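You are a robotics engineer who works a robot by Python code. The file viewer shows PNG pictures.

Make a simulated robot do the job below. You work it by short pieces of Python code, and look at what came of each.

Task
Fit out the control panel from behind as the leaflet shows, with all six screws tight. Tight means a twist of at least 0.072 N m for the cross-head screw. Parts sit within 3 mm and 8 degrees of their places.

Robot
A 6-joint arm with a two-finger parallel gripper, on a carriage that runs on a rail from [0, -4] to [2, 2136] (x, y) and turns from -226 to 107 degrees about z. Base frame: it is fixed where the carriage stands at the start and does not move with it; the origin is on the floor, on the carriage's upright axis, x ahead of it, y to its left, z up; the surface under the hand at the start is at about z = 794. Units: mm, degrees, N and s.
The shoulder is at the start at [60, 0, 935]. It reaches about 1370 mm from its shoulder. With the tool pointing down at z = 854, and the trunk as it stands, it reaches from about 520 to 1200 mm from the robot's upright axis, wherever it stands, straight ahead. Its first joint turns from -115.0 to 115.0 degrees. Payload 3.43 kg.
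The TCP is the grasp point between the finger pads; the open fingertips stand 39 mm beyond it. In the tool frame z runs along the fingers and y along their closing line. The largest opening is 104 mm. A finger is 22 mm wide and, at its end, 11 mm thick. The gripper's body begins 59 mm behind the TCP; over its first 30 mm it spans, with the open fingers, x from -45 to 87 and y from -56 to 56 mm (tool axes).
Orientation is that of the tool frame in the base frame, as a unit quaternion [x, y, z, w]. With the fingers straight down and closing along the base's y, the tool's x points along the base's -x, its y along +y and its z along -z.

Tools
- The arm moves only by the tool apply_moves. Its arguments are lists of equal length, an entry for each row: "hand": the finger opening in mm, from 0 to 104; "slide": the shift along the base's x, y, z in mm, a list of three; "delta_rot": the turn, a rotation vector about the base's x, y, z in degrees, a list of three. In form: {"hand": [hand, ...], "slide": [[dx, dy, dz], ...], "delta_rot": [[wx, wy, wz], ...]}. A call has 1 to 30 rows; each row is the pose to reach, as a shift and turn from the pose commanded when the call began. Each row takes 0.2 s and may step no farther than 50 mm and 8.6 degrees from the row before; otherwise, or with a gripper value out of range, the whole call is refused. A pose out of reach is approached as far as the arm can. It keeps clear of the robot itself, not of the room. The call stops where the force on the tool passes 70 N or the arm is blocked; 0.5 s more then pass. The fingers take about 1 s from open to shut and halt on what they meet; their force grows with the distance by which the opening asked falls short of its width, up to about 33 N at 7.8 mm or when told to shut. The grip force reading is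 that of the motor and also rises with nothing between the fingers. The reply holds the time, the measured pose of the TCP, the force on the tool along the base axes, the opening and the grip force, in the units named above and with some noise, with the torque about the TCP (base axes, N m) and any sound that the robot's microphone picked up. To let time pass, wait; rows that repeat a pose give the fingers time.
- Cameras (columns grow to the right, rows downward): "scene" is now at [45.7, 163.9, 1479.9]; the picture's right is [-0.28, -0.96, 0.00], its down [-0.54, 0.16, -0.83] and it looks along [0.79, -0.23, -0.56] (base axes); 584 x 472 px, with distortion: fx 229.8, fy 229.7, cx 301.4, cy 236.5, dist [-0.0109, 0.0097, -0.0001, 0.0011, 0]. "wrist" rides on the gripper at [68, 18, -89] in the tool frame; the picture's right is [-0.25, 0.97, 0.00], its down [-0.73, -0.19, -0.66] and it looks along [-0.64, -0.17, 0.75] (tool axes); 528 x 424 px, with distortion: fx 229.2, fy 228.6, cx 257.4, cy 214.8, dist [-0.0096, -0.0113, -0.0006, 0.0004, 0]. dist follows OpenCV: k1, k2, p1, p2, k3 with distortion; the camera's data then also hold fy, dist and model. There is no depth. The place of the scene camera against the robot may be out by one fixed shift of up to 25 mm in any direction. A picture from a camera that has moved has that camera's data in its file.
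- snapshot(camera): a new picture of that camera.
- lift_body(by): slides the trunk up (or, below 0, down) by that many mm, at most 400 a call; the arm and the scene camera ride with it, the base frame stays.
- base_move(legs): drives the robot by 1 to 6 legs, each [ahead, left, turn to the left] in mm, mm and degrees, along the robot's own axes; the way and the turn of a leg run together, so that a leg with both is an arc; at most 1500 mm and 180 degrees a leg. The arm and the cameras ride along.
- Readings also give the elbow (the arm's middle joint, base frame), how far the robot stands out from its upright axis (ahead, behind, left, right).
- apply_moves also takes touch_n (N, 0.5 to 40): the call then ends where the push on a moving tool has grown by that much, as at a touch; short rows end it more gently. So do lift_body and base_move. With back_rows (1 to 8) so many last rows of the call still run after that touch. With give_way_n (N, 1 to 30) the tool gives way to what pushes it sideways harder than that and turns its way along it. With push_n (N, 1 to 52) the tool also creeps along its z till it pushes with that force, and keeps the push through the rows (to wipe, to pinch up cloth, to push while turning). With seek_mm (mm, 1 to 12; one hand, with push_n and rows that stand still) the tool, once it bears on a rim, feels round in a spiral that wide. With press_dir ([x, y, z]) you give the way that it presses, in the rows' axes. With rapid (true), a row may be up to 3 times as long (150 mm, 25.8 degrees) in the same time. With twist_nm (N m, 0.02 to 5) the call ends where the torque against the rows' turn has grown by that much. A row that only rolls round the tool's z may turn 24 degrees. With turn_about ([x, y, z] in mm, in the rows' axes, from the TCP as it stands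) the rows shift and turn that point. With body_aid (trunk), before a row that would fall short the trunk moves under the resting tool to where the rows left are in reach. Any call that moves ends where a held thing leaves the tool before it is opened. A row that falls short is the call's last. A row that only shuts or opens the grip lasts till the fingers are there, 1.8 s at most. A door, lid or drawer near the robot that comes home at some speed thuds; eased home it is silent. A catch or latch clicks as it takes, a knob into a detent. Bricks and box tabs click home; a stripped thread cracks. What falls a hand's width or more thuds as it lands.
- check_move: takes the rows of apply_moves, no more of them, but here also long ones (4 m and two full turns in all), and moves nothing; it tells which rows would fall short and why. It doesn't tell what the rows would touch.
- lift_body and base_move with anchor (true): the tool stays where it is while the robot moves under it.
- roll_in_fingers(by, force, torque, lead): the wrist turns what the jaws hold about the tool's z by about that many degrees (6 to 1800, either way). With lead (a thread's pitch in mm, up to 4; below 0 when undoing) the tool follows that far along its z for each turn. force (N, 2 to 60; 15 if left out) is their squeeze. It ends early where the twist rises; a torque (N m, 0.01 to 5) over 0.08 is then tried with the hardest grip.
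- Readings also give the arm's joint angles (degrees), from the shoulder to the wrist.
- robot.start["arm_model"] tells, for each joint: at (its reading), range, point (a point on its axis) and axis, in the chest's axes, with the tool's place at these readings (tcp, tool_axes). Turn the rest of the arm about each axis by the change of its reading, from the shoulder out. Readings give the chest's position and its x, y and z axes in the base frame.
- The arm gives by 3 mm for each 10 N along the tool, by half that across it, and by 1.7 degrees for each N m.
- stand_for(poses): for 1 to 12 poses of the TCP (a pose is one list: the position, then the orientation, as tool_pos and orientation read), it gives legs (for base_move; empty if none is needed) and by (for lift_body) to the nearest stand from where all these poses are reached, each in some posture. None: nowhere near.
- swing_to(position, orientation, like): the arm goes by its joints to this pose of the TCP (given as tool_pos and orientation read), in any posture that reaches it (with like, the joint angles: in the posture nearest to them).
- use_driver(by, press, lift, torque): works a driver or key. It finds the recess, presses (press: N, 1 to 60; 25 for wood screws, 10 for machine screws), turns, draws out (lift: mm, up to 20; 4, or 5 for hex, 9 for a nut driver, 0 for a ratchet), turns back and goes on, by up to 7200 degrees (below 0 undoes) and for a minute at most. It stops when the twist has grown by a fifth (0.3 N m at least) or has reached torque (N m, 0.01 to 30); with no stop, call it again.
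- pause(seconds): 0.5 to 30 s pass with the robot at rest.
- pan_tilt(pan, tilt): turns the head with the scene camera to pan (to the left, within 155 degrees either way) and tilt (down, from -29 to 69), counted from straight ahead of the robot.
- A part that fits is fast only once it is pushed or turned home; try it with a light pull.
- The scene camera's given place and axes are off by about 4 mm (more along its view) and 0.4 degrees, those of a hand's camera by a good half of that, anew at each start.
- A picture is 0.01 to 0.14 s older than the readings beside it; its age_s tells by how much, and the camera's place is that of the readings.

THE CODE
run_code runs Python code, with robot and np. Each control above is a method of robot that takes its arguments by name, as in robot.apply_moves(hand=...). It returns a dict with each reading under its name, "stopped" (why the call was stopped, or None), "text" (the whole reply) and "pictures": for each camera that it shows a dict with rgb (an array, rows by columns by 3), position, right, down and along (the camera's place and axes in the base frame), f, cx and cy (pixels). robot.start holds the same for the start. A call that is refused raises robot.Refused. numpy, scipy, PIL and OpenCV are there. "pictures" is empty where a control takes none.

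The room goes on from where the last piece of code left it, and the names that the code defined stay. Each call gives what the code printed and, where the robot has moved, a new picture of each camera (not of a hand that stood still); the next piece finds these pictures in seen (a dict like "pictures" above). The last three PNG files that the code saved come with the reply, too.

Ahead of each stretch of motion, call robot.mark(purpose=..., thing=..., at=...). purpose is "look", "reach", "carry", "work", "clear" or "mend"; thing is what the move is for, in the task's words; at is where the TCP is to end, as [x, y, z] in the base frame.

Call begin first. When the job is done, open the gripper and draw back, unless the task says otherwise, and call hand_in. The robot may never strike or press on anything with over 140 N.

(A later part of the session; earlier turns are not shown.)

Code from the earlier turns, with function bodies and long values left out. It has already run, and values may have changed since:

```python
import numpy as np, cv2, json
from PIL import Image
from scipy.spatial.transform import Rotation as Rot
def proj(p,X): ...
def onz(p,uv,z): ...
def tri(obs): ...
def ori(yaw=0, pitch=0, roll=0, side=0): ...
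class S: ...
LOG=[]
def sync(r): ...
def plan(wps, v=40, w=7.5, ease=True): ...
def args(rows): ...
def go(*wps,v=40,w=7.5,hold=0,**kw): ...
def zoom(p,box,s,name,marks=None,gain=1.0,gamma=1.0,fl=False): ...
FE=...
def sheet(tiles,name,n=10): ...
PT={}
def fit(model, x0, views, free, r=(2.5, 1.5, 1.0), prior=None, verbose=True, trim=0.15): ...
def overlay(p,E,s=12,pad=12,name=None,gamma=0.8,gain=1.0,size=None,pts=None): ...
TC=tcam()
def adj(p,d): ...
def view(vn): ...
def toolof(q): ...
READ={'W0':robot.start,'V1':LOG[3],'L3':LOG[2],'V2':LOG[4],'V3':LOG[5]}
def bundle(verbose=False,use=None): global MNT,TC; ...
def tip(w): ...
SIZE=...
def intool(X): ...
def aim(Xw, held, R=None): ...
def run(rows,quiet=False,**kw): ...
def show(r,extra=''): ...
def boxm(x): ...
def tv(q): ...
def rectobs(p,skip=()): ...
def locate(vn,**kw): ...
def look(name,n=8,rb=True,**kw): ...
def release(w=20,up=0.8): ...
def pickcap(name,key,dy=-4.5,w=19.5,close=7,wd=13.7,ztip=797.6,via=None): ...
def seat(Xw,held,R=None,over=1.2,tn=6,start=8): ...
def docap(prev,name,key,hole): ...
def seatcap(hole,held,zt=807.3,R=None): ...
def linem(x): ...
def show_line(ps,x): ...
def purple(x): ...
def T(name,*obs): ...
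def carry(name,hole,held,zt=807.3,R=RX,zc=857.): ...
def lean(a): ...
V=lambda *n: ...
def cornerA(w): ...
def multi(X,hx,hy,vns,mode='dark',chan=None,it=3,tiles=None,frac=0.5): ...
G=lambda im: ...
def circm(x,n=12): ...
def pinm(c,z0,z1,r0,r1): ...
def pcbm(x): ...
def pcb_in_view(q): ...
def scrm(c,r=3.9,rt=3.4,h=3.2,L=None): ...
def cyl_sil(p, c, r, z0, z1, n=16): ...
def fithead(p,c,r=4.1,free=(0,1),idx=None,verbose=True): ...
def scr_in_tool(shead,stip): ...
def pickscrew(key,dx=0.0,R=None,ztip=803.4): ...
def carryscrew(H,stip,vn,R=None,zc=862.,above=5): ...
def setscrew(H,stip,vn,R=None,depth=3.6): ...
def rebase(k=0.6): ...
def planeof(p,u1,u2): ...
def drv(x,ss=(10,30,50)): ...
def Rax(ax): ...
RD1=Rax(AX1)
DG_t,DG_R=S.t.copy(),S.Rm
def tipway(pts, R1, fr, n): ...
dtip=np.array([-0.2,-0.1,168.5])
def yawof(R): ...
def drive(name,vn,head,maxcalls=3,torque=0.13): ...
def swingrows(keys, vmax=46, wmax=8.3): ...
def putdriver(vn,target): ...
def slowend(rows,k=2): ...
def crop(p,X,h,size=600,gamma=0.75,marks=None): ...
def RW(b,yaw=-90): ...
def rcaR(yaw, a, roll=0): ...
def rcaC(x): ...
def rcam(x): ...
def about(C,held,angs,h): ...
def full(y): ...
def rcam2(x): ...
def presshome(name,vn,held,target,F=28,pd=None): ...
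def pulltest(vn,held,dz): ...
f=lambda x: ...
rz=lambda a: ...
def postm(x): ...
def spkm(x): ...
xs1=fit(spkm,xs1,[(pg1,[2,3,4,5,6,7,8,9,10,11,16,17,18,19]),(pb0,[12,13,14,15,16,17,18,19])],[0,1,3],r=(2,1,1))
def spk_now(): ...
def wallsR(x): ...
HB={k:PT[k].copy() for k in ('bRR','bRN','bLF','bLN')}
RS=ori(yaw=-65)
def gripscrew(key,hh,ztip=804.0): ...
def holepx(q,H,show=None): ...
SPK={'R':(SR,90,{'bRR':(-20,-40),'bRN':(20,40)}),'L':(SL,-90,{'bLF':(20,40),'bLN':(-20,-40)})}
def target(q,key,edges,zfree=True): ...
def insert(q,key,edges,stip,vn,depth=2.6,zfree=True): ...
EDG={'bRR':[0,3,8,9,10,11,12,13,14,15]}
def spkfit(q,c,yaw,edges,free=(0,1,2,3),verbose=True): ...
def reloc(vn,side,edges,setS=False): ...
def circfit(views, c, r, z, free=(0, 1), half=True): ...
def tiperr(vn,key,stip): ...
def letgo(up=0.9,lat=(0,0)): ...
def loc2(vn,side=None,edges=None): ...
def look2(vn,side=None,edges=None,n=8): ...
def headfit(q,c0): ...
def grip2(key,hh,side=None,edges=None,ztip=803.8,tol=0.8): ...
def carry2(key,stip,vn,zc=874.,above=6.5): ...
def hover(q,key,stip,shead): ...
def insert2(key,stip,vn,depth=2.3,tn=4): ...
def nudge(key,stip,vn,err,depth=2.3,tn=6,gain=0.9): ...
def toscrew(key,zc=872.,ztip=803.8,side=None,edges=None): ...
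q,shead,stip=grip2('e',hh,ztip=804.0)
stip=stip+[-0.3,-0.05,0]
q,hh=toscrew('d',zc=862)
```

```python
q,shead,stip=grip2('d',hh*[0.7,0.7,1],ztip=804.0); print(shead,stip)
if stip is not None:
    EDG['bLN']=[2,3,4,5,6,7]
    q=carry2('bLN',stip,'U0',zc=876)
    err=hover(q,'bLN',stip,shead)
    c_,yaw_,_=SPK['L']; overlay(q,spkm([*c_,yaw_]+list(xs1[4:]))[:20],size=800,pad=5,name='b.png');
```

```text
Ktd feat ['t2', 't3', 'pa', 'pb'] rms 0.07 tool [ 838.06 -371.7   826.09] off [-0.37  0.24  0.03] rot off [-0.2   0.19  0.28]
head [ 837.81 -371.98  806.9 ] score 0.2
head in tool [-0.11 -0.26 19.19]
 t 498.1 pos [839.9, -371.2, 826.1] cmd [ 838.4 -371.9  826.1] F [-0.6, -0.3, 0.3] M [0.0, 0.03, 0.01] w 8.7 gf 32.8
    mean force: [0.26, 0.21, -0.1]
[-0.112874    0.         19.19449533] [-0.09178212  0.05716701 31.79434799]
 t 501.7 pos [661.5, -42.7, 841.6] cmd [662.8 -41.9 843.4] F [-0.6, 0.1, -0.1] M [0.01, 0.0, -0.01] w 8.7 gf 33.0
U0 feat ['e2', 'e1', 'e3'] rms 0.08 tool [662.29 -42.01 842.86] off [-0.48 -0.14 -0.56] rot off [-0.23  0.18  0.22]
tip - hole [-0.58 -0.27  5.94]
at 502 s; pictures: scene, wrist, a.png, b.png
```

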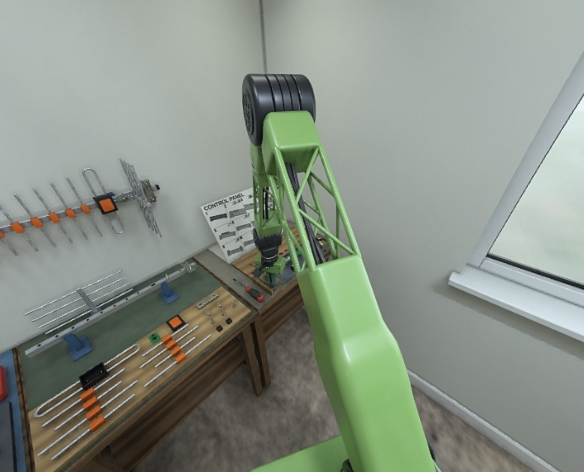

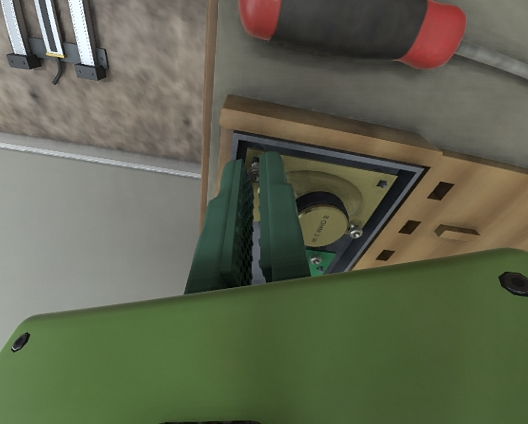

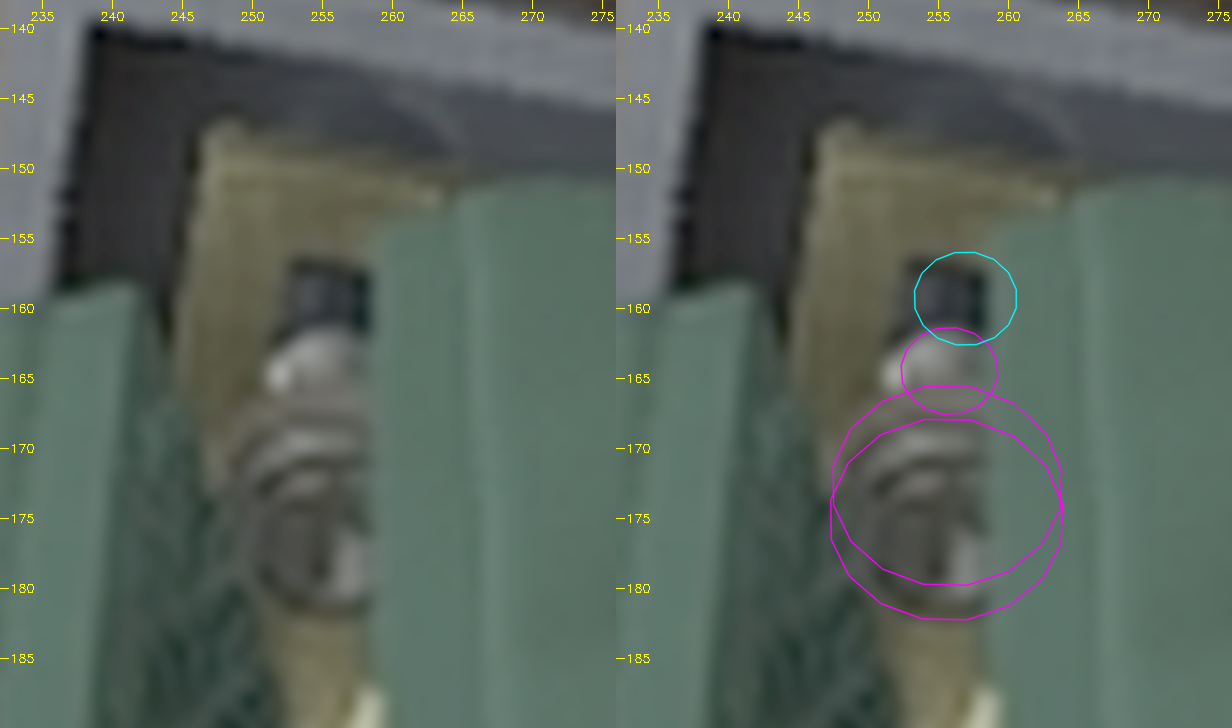

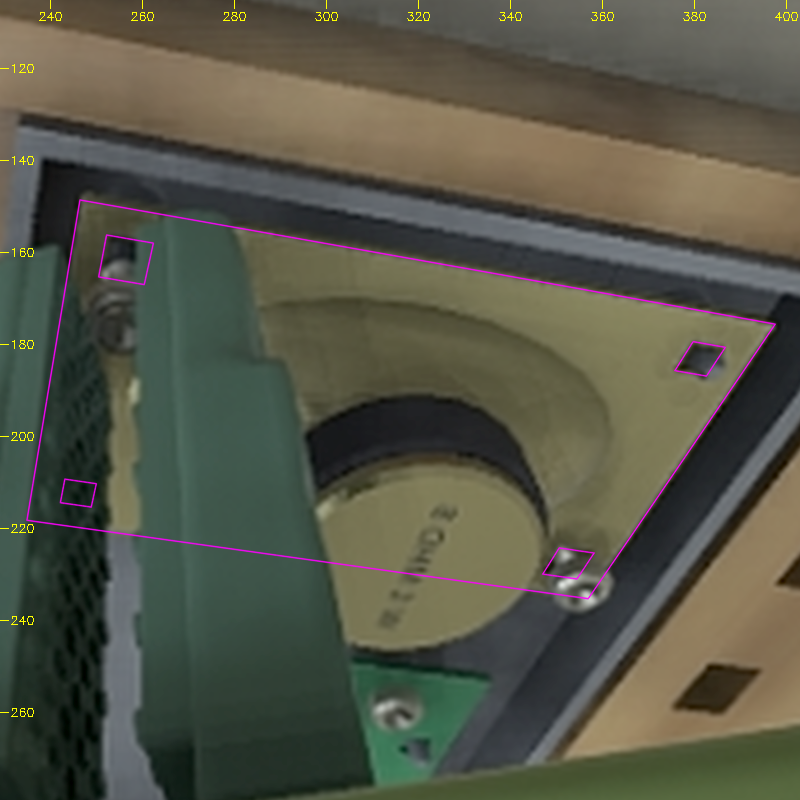

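```python
q,err=insert2('bLN',stip,'U1',depth=2.8,tn=5)
```

```text
t 503.5 pos [664.1, -40.8, 833.0] cmd [663.3 -41.6 834.7] F [-0.5, -0.4, -0.3] M [-0.03, -0.02, -0.01] w 8.7 gf 33.1
U1 feat ['e2', 'e1'] rms 0.09 tool [663.4  -41.78 834.37] off [ 0.05 -0.18 -0.31] rot off [-0.24  0.2   0.15]
tip - hole [ 0.52 -0.04 -2.55]
at 504 s; pictures: scene, wrist, a.png
```

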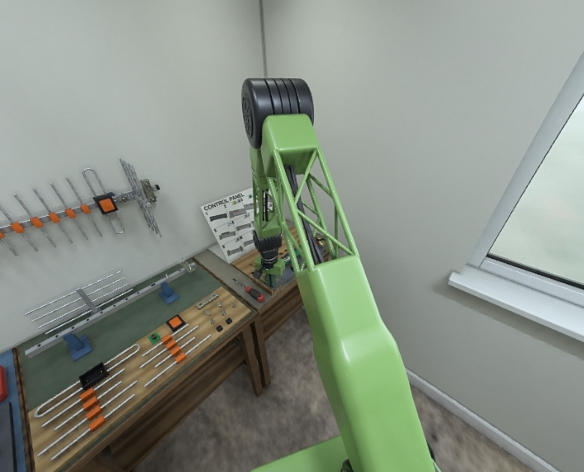

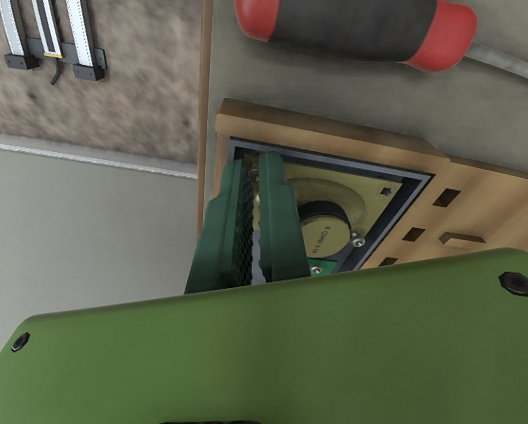

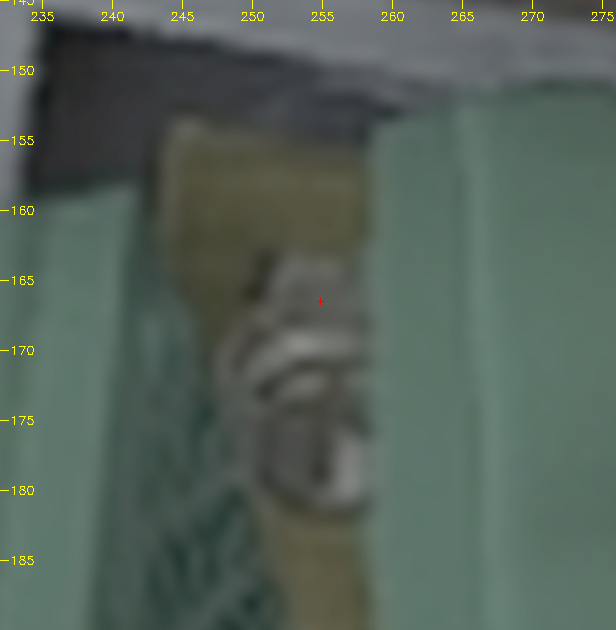

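```python
print(RD1.as_matrix().round(4),DG_t,dtip)
for n in ['D0','D1','D2','D3','D4','D5','D6','D7','D8','D9','Dr0','Dr1','D10','D11','D12']:
    rd=READ[n]; print(n,rd['t'],rd['tool_pos'],Rot.from_quat(rd['orientation']).apply([0,0,1]).round(3),rd['grip_width'],rd['joint angles'])
sheet([cv2.resize(view(n)['rgb'],(528,424)) for n in ('D3','D4','D5','D10','D11','D12')],'a.png',n=3)
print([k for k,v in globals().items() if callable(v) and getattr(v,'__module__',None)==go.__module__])
for r_ in LOG:
    if 'twist' in r_['text'] or 'turned' in r_['text']: print(r_['t'],r_['text'][-330:].replace('\n',' | '))
```

```text
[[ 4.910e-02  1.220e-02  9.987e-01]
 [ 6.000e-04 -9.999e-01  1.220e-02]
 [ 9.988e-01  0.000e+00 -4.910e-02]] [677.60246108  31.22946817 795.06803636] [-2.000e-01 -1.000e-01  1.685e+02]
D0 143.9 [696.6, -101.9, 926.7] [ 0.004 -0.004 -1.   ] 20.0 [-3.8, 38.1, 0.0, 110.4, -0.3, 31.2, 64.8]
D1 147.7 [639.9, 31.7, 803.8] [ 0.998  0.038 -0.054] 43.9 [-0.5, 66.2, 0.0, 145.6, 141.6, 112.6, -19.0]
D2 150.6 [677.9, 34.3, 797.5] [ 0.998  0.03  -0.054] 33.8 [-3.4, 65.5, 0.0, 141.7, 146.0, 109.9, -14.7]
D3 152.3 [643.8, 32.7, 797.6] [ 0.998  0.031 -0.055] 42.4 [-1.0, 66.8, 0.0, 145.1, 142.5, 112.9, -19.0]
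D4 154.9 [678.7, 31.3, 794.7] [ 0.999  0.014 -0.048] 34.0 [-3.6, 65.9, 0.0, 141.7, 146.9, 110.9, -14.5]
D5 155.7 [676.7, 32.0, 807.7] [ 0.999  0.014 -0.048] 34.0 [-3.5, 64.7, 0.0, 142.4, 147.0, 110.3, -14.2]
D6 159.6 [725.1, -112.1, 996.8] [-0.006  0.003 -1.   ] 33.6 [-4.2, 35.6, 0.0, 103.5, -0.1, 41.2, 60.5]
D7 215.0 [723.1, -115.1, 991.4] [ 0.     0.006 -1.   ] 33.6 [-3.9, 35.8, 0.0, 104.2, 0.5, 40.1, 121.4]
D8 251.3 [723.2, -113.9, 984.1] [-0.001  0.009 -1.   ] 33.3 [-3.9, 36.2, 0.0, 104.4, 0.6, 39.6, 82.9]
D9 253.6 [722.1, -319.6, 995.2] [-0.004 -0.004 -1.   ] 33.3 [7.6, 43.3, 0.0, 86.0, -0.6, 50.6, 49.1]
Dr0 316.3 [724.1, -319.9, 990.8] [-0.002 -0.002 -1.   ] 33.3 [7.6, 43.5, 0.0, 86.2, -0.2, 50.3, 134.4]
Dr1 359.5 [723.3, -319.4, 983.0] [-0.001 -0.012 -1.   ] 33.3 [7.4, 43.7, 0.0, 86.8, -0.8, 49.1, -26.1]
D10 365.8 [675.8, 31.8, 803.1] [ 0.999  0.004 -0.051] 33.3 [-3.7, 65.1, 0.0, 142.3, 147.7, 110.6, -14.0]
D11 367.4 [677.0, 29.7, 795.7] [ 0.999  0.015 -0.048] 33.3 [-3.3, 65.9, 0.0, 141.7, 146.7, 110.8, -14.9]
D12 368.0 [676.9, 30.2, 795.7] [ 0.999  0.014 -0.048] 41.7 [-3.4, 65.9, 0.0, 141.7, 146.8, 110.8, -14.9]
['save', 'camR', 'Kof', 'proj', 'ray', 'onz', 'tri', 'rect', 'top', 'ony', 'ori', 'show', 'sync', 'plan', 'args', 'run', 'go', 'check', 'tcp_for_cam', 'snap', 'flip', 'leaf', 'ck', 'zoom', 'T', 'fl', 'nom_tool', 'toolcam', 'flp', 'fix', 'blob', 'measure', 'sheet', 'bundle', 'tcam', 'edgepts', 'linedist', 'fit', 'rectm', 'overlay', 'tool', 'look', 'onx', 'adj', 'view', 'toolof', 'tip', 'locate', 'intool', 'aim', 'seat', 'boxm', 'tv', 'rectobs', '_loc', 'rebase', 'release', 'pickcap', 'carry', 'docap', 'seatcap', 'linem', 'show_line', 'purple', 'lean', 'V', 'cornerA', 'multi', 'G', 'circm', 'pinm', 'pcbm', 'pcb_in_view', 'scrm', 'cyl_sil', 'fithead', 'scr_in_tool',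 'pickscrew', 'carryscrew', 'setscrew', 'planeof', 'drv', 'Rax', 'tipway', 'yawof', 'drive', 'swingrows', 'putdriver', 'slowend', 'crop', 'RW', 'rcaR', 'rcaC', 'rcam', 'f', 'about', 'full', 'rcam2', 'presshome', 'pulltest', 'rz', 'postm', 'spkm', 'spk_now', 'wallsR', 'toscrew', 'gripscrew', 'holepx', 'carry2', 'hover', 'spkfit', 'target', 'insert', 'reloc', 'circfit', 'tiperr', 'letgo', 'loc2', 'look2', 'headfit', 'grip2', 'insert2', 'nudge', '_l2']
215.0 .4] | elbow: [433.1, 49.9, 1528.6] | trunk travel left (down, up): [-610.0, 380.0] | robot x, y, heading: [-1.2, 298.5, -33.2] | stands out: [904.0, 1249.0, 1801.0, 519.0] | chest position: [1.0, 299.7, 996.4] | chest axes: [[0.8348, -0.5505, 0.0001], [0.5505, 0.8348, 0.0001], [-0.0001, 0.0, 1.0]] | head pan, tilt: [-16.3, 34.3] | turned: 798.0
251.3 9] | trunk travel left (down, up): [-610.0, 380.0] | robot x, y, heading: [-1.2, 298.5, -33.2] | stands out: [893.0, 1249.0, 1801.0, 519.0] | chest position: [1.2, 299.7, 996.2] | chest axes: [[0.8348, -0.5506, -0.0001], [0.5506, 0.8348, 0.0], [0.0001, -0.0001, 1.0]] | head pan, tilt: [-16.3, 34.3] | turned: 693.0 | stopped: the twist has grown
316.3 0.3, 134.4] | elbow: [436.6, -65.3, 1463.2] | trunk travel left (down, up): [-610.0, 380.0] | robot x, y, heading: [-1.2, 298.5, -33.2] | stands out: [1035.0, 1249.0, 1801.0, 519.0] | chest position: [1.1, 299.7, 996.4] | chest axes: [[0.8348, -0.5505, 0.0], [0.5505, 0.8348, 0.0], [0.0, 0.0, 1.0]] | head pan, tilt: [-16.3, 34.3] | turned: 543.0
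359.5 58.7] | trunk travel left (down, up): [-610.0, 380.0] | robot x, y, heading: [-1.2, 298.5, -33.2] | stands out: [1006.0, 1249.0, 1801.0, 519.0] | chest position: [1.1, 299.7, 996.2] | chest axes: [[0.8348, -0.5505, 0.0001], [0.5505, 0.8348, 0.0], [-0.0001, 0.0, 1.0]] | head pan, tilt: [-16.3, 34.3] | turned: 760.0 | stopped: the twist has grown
at 504 s; pictures: a.png
```

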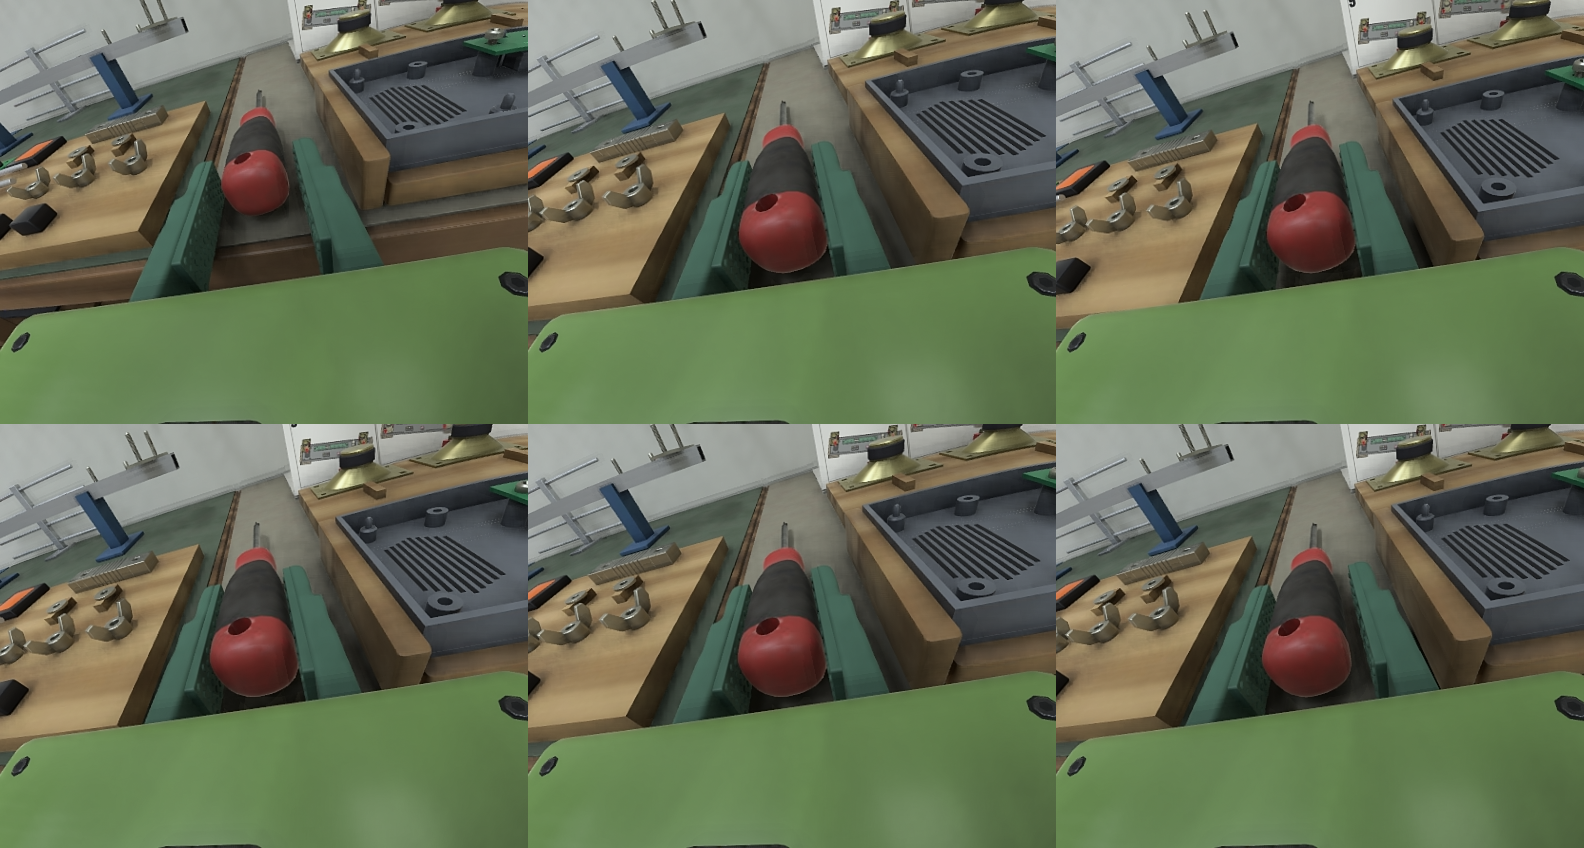

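```python
tD,RD_=toolof(view('D12')); print(tD,RD_.apply([0,0,1]))
ax=[tD+RD_.apply([0,0,z]) for z in (-36,0,30,60,90,130,168.5)]
print(np.round(ax,1))
sheet([zoom(view('J8'),(0,20,110,290),3,None,marks=proj(view('J8'),ax))[:810,:330],cv2.resize(zoom(view('U1'),(220,0,528,120),3,None,marks=proj(view('U1'),ax)),(924,360)).transpose(1,0,2)[:810,:330].copy(),cv2.resize(zoom(view('R2'),(70,215,150,320),6,None,marks=proj(view('R2'),ax)),(330,810))],'a.png',n=3)
print(tri([(view('J8'),(38.7,31)),(view('R2'),(89,236.5)),(view('R0'),(58,237.5))]))
```

```text
[676.90465203  30.10537765 794.74860469] [ 0.99876741  0.01223606 -0.04810348]
[[640.9  29.7 796.5]
 [676.9  30.1 794.7]
 [706.9  30.5 793.3]
 [736.8  30.8 791.9]
 [766.8  31.2 790.4]
 [806.7  31.7 788.5]
 [845.2  32.2 786.6]]
(array([843.9409044 ,  30.05631398, 785.89736969]), [array([0.4, 0.2]), array([0.4, 0. ]), array([-0.6,  0.1])])
at 504 s; pictures: a.png
```

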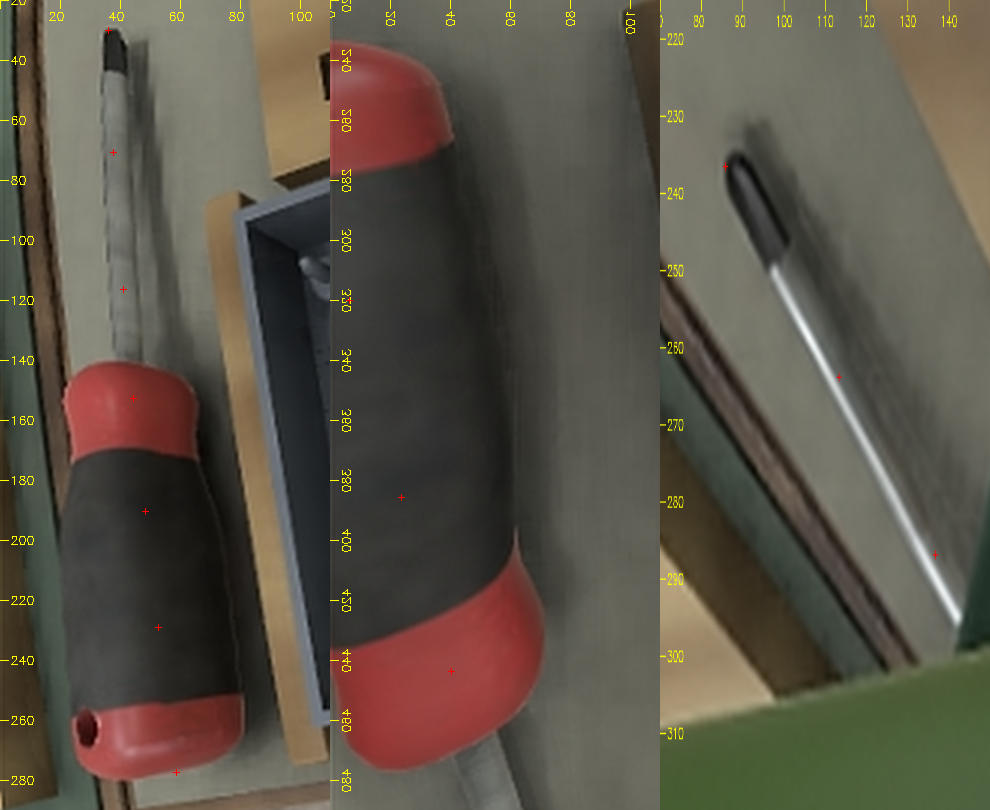

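```python
def axis_y(p,x0,rad,half=6):
    z=794.75-0.0481*(x0-676.9)
    def m(v):
        c=np.array([x0,v[0],z]); o=p['position']-c; ax=np.array([0.9988,0,-0.0481]); o=o-ax*(o@ax); D=np.linalg.norm(o); o/=D; n=np.cross(ax,o); r=v[1]; s=r/D
        return [(c+r*(s*o+sg*np.sqrt(1-s*s)*n)-ax*half,c+r*(s*o+sg*np.sqrt(1-s*s)*n)+ax*half) for sg in (1,-1)]
    return fit(m,[30.6,rad],[(p,None)],[0,1],r=(3,1.5,1),trim=0.05)
for vn in ('J7','J8'):
    p=view(vn); axis_y(p,672,17); axis_y(p,660,17,4); axis_y(p,780,3,15); axis_y(p,815,3,12)
p=view('R2'); axis_y(p,815,3,12)
```

```text
fit [32.35, 16.12] rms 0.23 n 28
fit [31.77, 16.49] rms 0.29 n 14
fit [31.05, 3.01] rms 0.34 n 55
fit [31.35, 2.62] rms 0.19 n 44
fit [32.38, 16.13] rms 0.23 n 28
fit [32.23, 16.19] rms 0.48 n 15
fit [30.83, 3.16] rms 0.18 n 53
fit [31.18, 2.73] rms 0.2 n 46
fit [31.84, 1.81] rms 0.11 n 33
at 504 s; pictures: none, as the robot has not moved
```

```python
def keyrows(keys,h0,h1,vmax=46,wmax=8.3):
    K=np.array([[*k[0],k[1],k[2]] for k in keys],float); s=np.linspace(0,len(K)-1,400)
    F=np.array([np.interp(s,np.arange(len(K)),K[:,j]) for j in range(5)]).T
    Rs=[Rot.from_euler('y',-f[4],degrees=True)*ori(yaw=f[3]) for f in F]; Ps=[f[:3] for f in F]
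    c=np.r_[0,np.cumsum([max(np.linalg.norm(Ps[i+1]-Ps[i])/vmax,np.degrees((Rs[i+1]*Rs[i].inv()).magnitude())/wmax) for i in range(399)])]
    n=int(np.ceil(c[-1])); idx=[int(np.argmin(abs(c-c[-1]*k/n))) for k in range(1,n+1)]
    return [(Ps[i],Rs[i],h0+(h1-h0)*min(1,1.4*(j+1)/n)) for j,i in enumerate(idx)]
axd=np.array([0.9988,-0.009,-0.048]); axd/=np.linalg.norm(axd); RD2=Rax(axd)
DG2=np.array([677.2,32.0,794.8])
S.p=S.t.copy()
letgo(0.6)
robot.mark(purpose='reach',thing='screwdriver',at=[float(x) for x in DG2])
rows=keyrows([(S.p,-65,0),([660,-36,882],-85,2),([652,0,888],-155,32),([646,26,855],-178,70),([650,32,829],-180,85)],16,44,wmax=8.1)+[(np.array([652,32.2,824]),RD2,44)]
rows=plan(rows,49,8.55); print(len(rows),robot.check_move(**args(rows[:30]))['text'])
r=run(rows)
q=look2('D13')
axis_y(q,672,16.3); axis_y(q,660,16.5,4); axis_y(q,800,3,20)
Image.fromarray(q['rgb']).resize((1056,848),Image.BICUBIC).save('a.png')
```

```text
21 would fall short: row 18, 19, 20 (row 18: joint 3 at its end (1 is at the shoulder); short by 5.0 mm and 4.0 degrees; another posture of the arm reaches the last pose; with body_aid the robot looks for a place from which the rows are in reach)
 t 509.8 pos [648.0, 22.9, 859.3] cmd [648.   22.9 859.3] F [0.0, 0.2, -0.3] M [-0.02, -0.03, 0.0] w 43.3 gf 0.0
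    out of reach, approached as far as the arm can: row 18 (row 18: joint 3 at its end (1 is at the shoulder); short by 6.0 mm and 5.0 degrees)
D13 feat ['e5', 'e2', 'e1', 'e3', 'e4'] rms 0.04 tool [647.67  22.16 859.43] off [-0.33 -0.74  0.13] rot off [-0.05  0.   -0.11]
fit [31.2, 16.51] rms 0.25 n 24
fit [31.25, 16.52] rms 0.31 n 15
fit [30.62, 2.31] rms 0.21 n 46
at 510 s; pictures: scene, wrist, a.png
```

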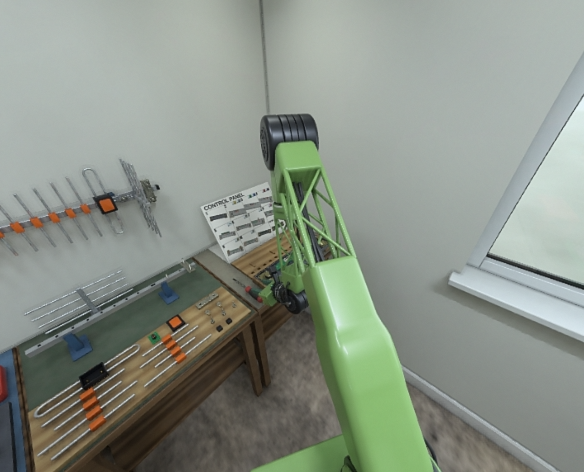

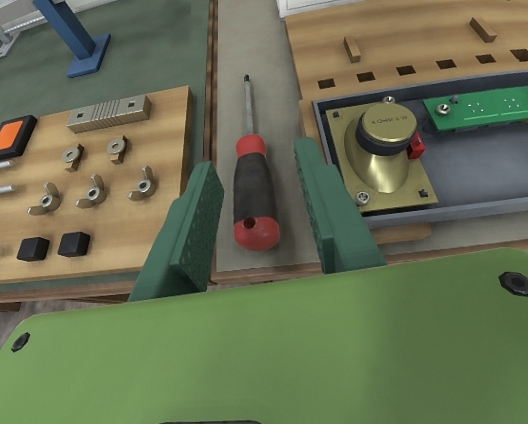

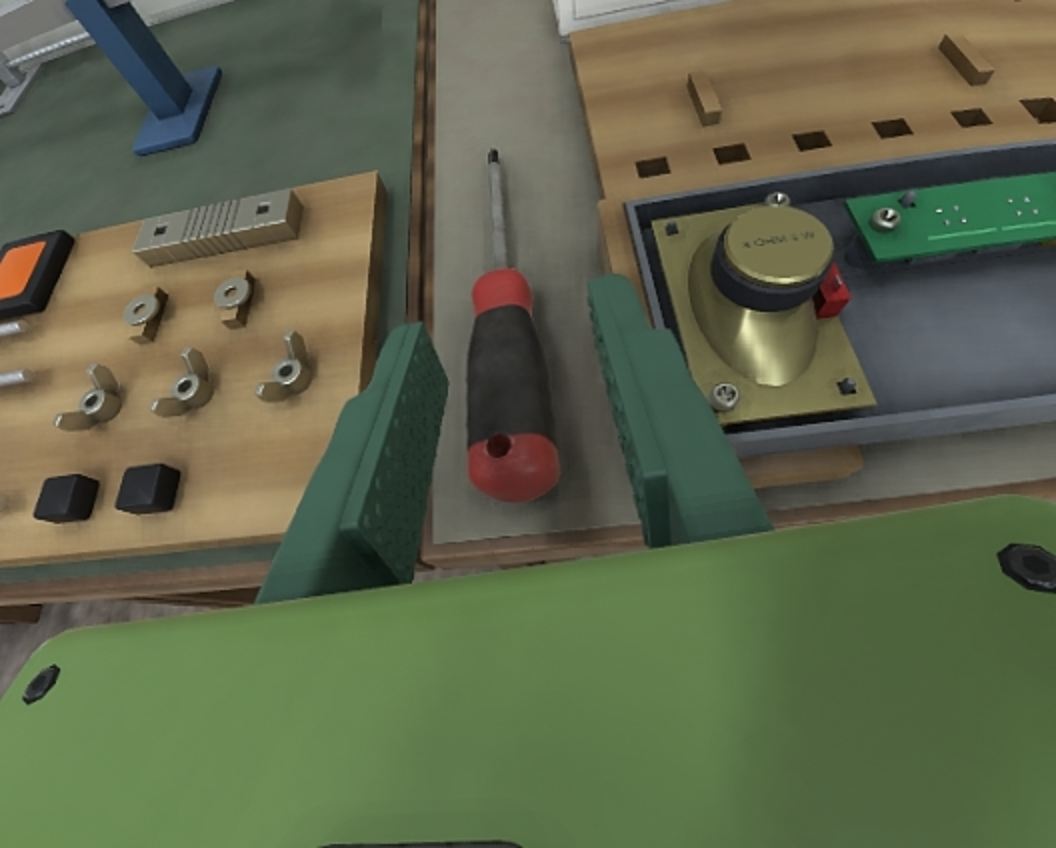

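```python
axd=np.array([0.9988,-0.005,-0.048]); axd/=np.linalg.norm(axd); RD2=Rax(axd)
tp=onz(q,[[246.5,75.0]],786.5)[0]; print('tip',tp)
DG2=np.array([677.2,31.2,794.8])
print(S.R.apply([0,0,1]))
wps=[([668,30,838],lean(76),44),([674,31.2,816],RD2,44,25),(DG2+[-1,0,6],RD2,44,10)]
rows=plan(wps,40,7.5); t=robot.check_move(**args(rows))['text']; print(t)
if 'every row' in t:
    r=run(rows)
    q=look2('D14')
    a=axis_y(q,672,16.3); axis_y(q,660,16.5,4); axis_y(q,800,3,20)
```

```text
tip [843.19580514  30.46489848 786.5       ]
[ 9.05551694e-01  2.72009520e-04 -4.24235848e-01]
every row is in reach
 t 511.4 pos [676.9, 31.3, 801.0] cmd [676.2  31.2 800.8] F [0.0, -0.1, 0.0] M [0.04, -0.01, 0.04] w 43.3 gf 0.0
D14 feat [] rms None tool [676.46  30.41 801.03] off [ 0.26 -0.79  0.23] rot off [ 0.1  -0.18  0.29]
fit [31.22, 17.04] rms 0.34 n 25
fit [31.26, 16.88] rms 0.46 n 17
fit [30.97, 2.78] rms 0.09 n 26
at 511 s; pictures: scene, wrist
```

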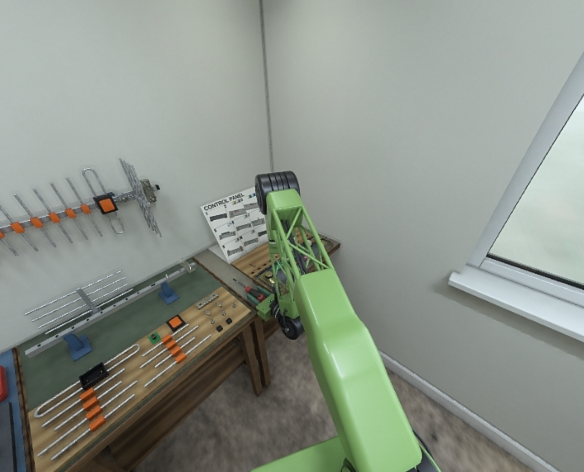

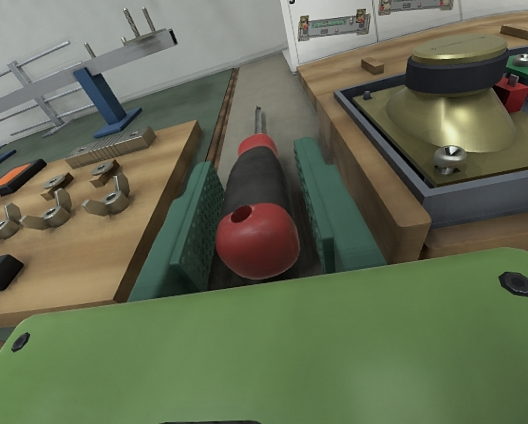

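```python
r=go((S.p+[0.5,0.5,-6.2],RD2,44,3.2),touch_n=4)
q0=look2('D15')
r=go((None,None,0))
q1=look2('D16')
robot.mark(purpose='carry',thing='screwdriver',at=[662.9,-41.9,989])
r=go((S.p+[0,0,12],None,None,6))
q=look2('D17')
sheet([zoom(view(n),(205,85,310,280),4,None,marks=[[256.5,99.5]]) for n in ('D5','D15','D16','D17')],'a.png',n=4)
sheet([zoom(view(n),(243,92,271,135),14,None,marks=[[256.5,99.5]]) for n in ('D5','D6','D17')],'b.png',n=3)
```

```text
t 512.2 pos [677.0, 31.4, 793.7] cmd [676.7  31.7 794.6] F [-0.5, -0.5, 0.0] M [0.01, -0.02, 0.04] w 43.3 gf 0.1
D15 feat [] rms None tool [676.88  31.18 793.73] off [ 0.18 -0.52 -0.87] rot off [ 0.05 -0.14  0.17]
 t 513.0 pos [677.1, 31.4, 793.9] cmd [676.7  31.7 794.6] F [0.3, -0.3, 1.2] M [0.0, 0.05, -0.02] w 33.5 gf 33.0
    mean force: [-0.11, -0.05, 0.1]
D16 feat [] rms None tool [677.02  31.18 793.92] off [ 0.32 -0.52 -0.68] rot off [ 0.05 -0.12  0.17]
 t 513.9 pos [676.7, 31.6, 805.0] cmd [676.7  31.7 806.6] F [-0.7, 0.4, -0.5] M [0.01, 0.03, -0.03] w 33.5 gf 32.8
D17 feat [] rms None tool [676.3   30.81 805.61] off [-0.4  -0.89 -0.99] rot off [ 0.08 -0.06  0.32]
at 514 s; pictures: scene, wrist, a.png, b.png
```

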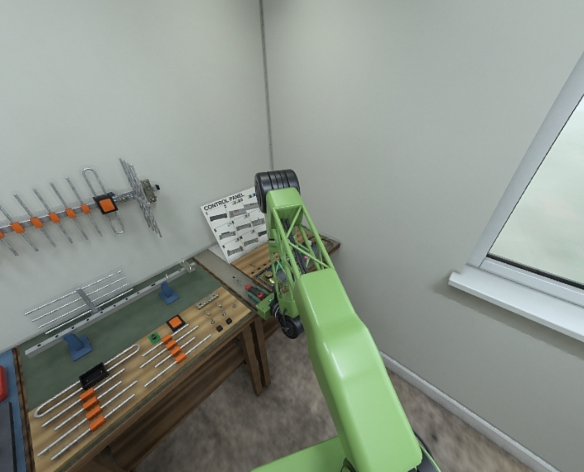

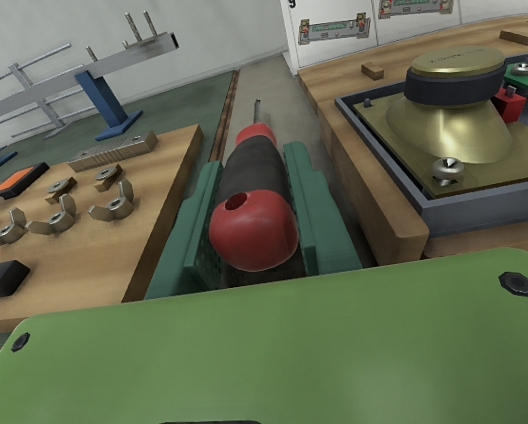

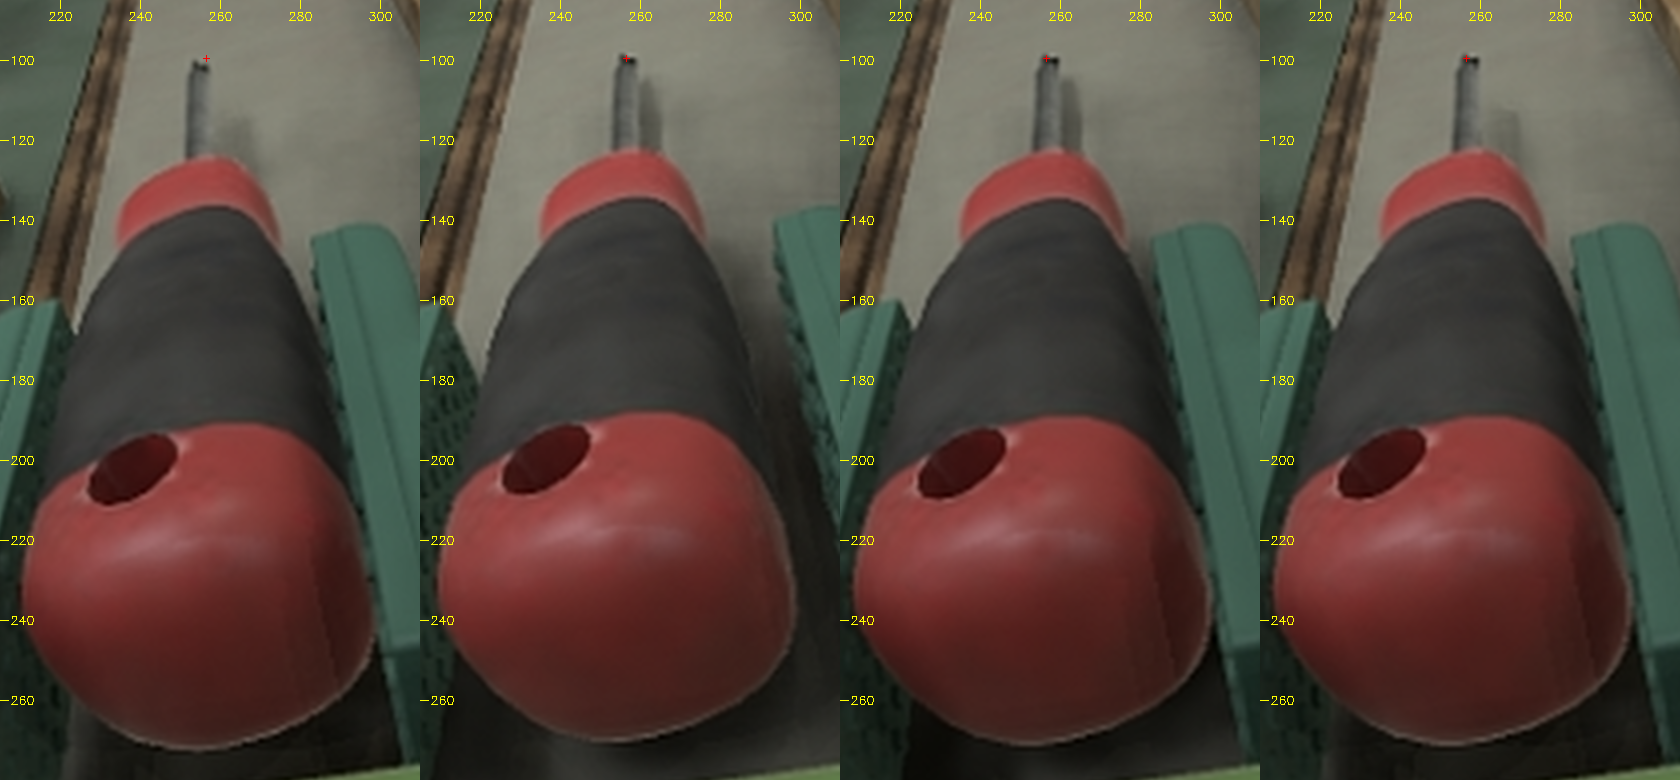

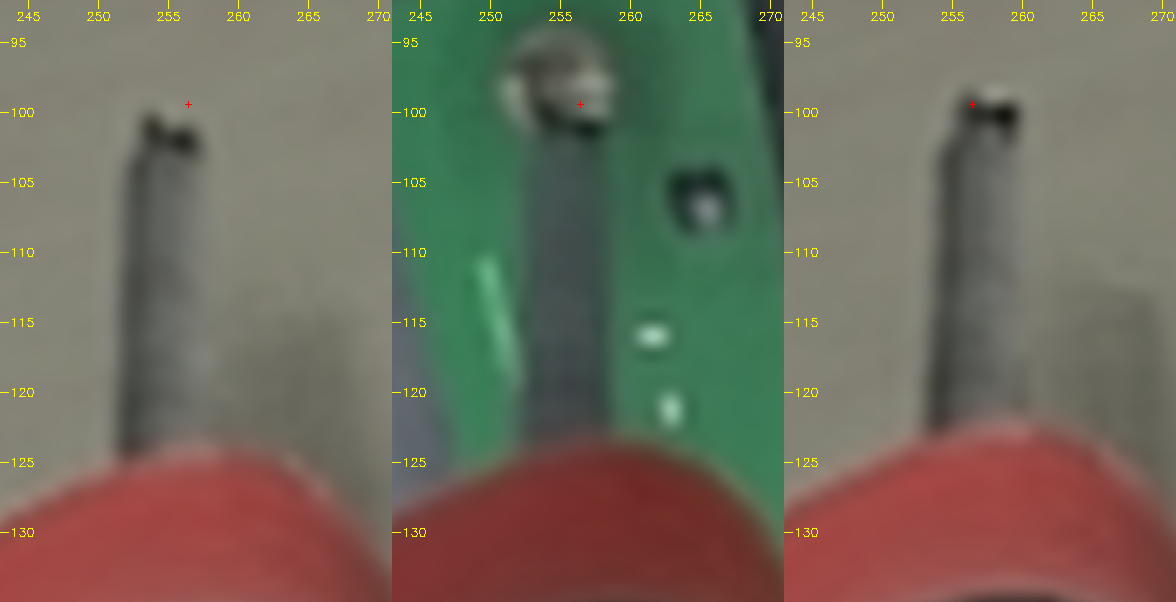

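```python
print(proj(TC,[dtip]))
dtip=onz(dict(TC),[[257.4,98.8]],168.5)[0]; print(dtip)
ZH=813.75
def headxy(key): return np.array([HB[key][0],HB[key][1],ZH])
t0=S.p+S.R.apply(dtip); Ht=headxy('bLF')
YW=-15
robot.mark(purpose='carry',thing='screwdriver',at=[float(x) for x in Ht+[0,0,175]])
rows=swingrows([(t0,-180.3,87.2),([838,28,850],-176,77),([785,-45,880],-125,33),(Ht+[2,2,40],YW-6,1),(Ht+[0,0,22],YW,0)],wmax=8.0)
rows=plan(rows,49,8.55)+[(Ht+[0,0,14]-ori(yaw=YW).apply(dtip),ori(yaw=YW),0),(Ht+[0,0,8]-ori(yaw=YW).apply(dtip),ori(yaw=YW),0)]
t=robot.check_move(**args(rows[:30]))['text']; print(len(rows),t)
print(np.array([r_[0] for r_ in rows]).round(0).tolist())
if 'every row' in t:
    r=run(rows)
    q=look2('D18'); print('tip',(S.t+S.Rm.apply(dtip)).round(2),S.Rm.apply([0,0,1]).round(3),r['joint angles'],r['text'].split('joints allow')[1][:60])
    h=headfit(q,Ht)
    zoom(q,(230,75,285,125),14,'a.png',marks=proj(q,[S.t+S.Rm.apply(dtip),h[:3]]))
```

```text
[[256.52928973  99.57107805]]
[  0.28569866   0.94947784 168.5       ]
30 every row is in reach
[[674.0, 30.0, 852.0], [673.0, 27.0, 891.0], [671.0, 18.0, 909.0], [671.0, 10.0, 926.0], [671.0, 2.0, 943.0], [673.0, -7.0, 960.0], [676.0, -15.0, 975.0], [680.0, -24.0, 990.0], [685.0, -33.0, 1004.0], [690.0, -41.0, 1016.0], [694.0, -46.0, 1022.0], [697.0, -49.0, 1023.0], [700.0, -52.0, 1025.0], [702.0, -53.0, 1025.0], [704.0, -54.0, 1026.0], [707.0, -57.0, 1027.0], [710.0, -60.0, 1027.0], [714.0, -62.0, 1028.0], [717.0, -65.0, 1028.0], [719.0, -66.0, 1028.0], [721.0, -68.0, 1028.0], [725.0, -70.0, 1027.0], [729.0, -73.0, 1026.0], [733.0, -75.0, 1025.0], [737.0, -78.0, 1024.0], [739.0, -79.0, 1023.0], [741.0, -81.0, 1023.0], [743.0, -83.0, 1004.0], [743.0, -83.0, 996.0], [743.0, -83.0, 990.0]]
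 t 520.5 pos [742.8, -83.1, 991.1] cmd [742.9 -83.  990.2] F [0.3, 0.2, -1.0] M [0.02, 0.01, 0.01] w 33.5 gf 33.4
D18 feat ['e7', 'e1', 'e8'] rms 0.05 tool [743.01 -83.71 990.05] off [ 0.15 -0.7  -0.2 ] rot off [-0.17  0.1   0.12]
tip [742.67 -83.22 821.54] [-0.002 -0.003 -1.   ] [-6.7, 36.0, 0.0, 103.8, -0.4, 40.1, -11.4]  a turn about the tool's z of: [180.0, -160.0]
trunk travel 
head [742.12 -82.31 813.75] score 0.31
at 520 s; pictures: scene, wrist, a.png
```

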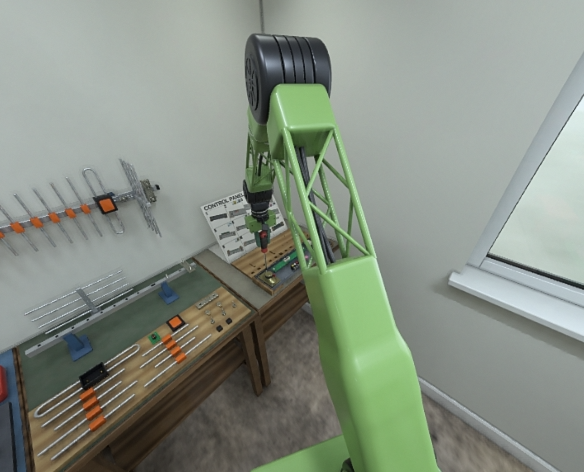

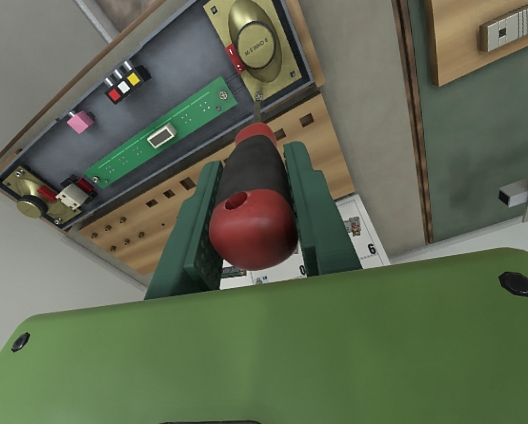

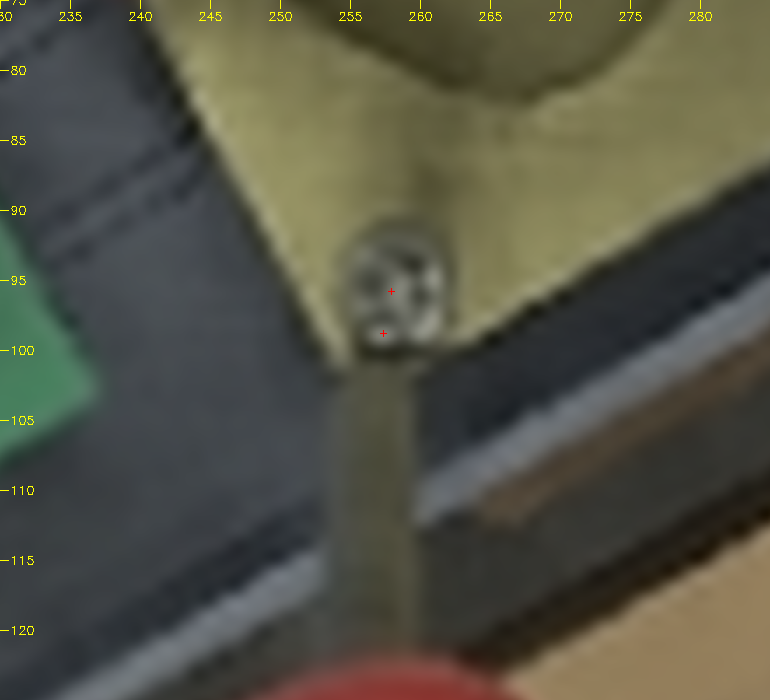

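```python
def drive1(name,vn,head,torque=0.13,by=3000):
    robot.mark(purpose='work',thing=name,at=[float(head[0]),float(head[1]),float(head[2]+163)])
    j0=S.last['joint angles'][-1]
    r=robot.use_driver(by=by,press=10,lift=4,torque=torque); S.last=r; LOG.append(r); show(r); sync(r)
    q=look2(vn); S.p=S.t.copy(); t=S.t+S.Rm.apply(dtip); print('tip',t.round(2),S.Rm.apply([0,0,1]).round(3),'j7',j0,'->',r['joint angles'][-1])
    zoom(q,(230,75,285,125),14,'a.png',marks=proj(q,[t,head-[0,0,3.4]]))
    return q,r,t
q,r,t=drive1('speaker screw','E0',Ht)
```

```text
t 582.2 pos [743.0, -82.9, 984.2] cmd [742.9 -83.  990.2] F [0.1, 0.8, -1.0] M [0.0, -0.06, -0.02] w 33.5 gf 32.1
    turned: 881.0
E0 feat ['e5', 'e2', 'e7', 'e1', 'e3', 'e4', 'e8'] rms 0.08 tool [743.12 -82.01 984.04] off [ 0.12  0.89 -0.16] rot off [ 0.05 -0.04 -0.07]
tip [743.62 -82.65 815.54] [-0.001  0.    -1.   ] j7 -11.4 -> 124.9
at 582 s; pictures: scene, wrist, a.png
```

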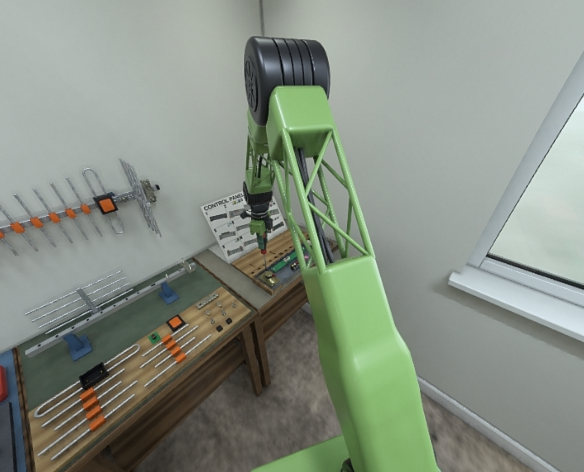

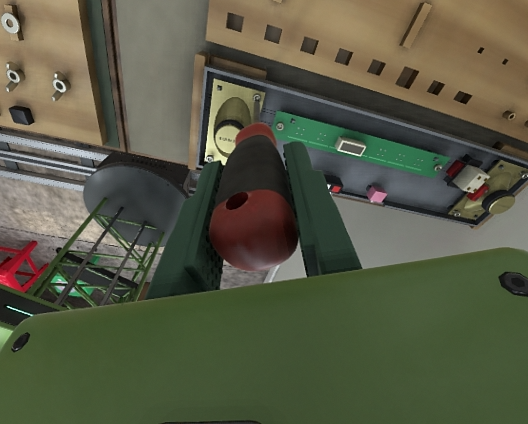

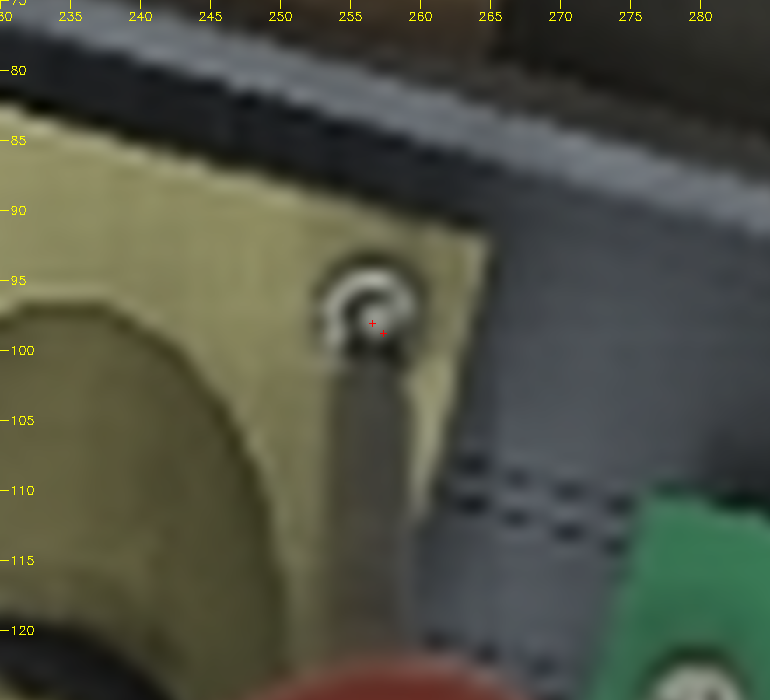

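```python
dtip=np.array([-0.1,0.1,168.5])
q,r,t=drive1('speaker screw','E1',Ht)
```

```text
t 616.5 pos [742.7, -80.6, 976.3] cmd [743.1 -82.  984. ] F [-0.3, -0.2, 0.0] M [0.0, -0.02, 0.03] w 33.5 gf 33.1
    turned: 623.0 | stopped: the twist has grown
E1 feat ['e2', 'e1'] rms 0.03 tool [743.18 -81.13 977.01] off [ 0.48 -0.53  0.71] rot off [-0.1  -0.07 -0.06]
tip [742.69 -81.83 808.51] [-0.004 -0.004 -1.   ] j7 124.9 -> 7.7
at 616 s; pictures: scene, wrist, a.png
```

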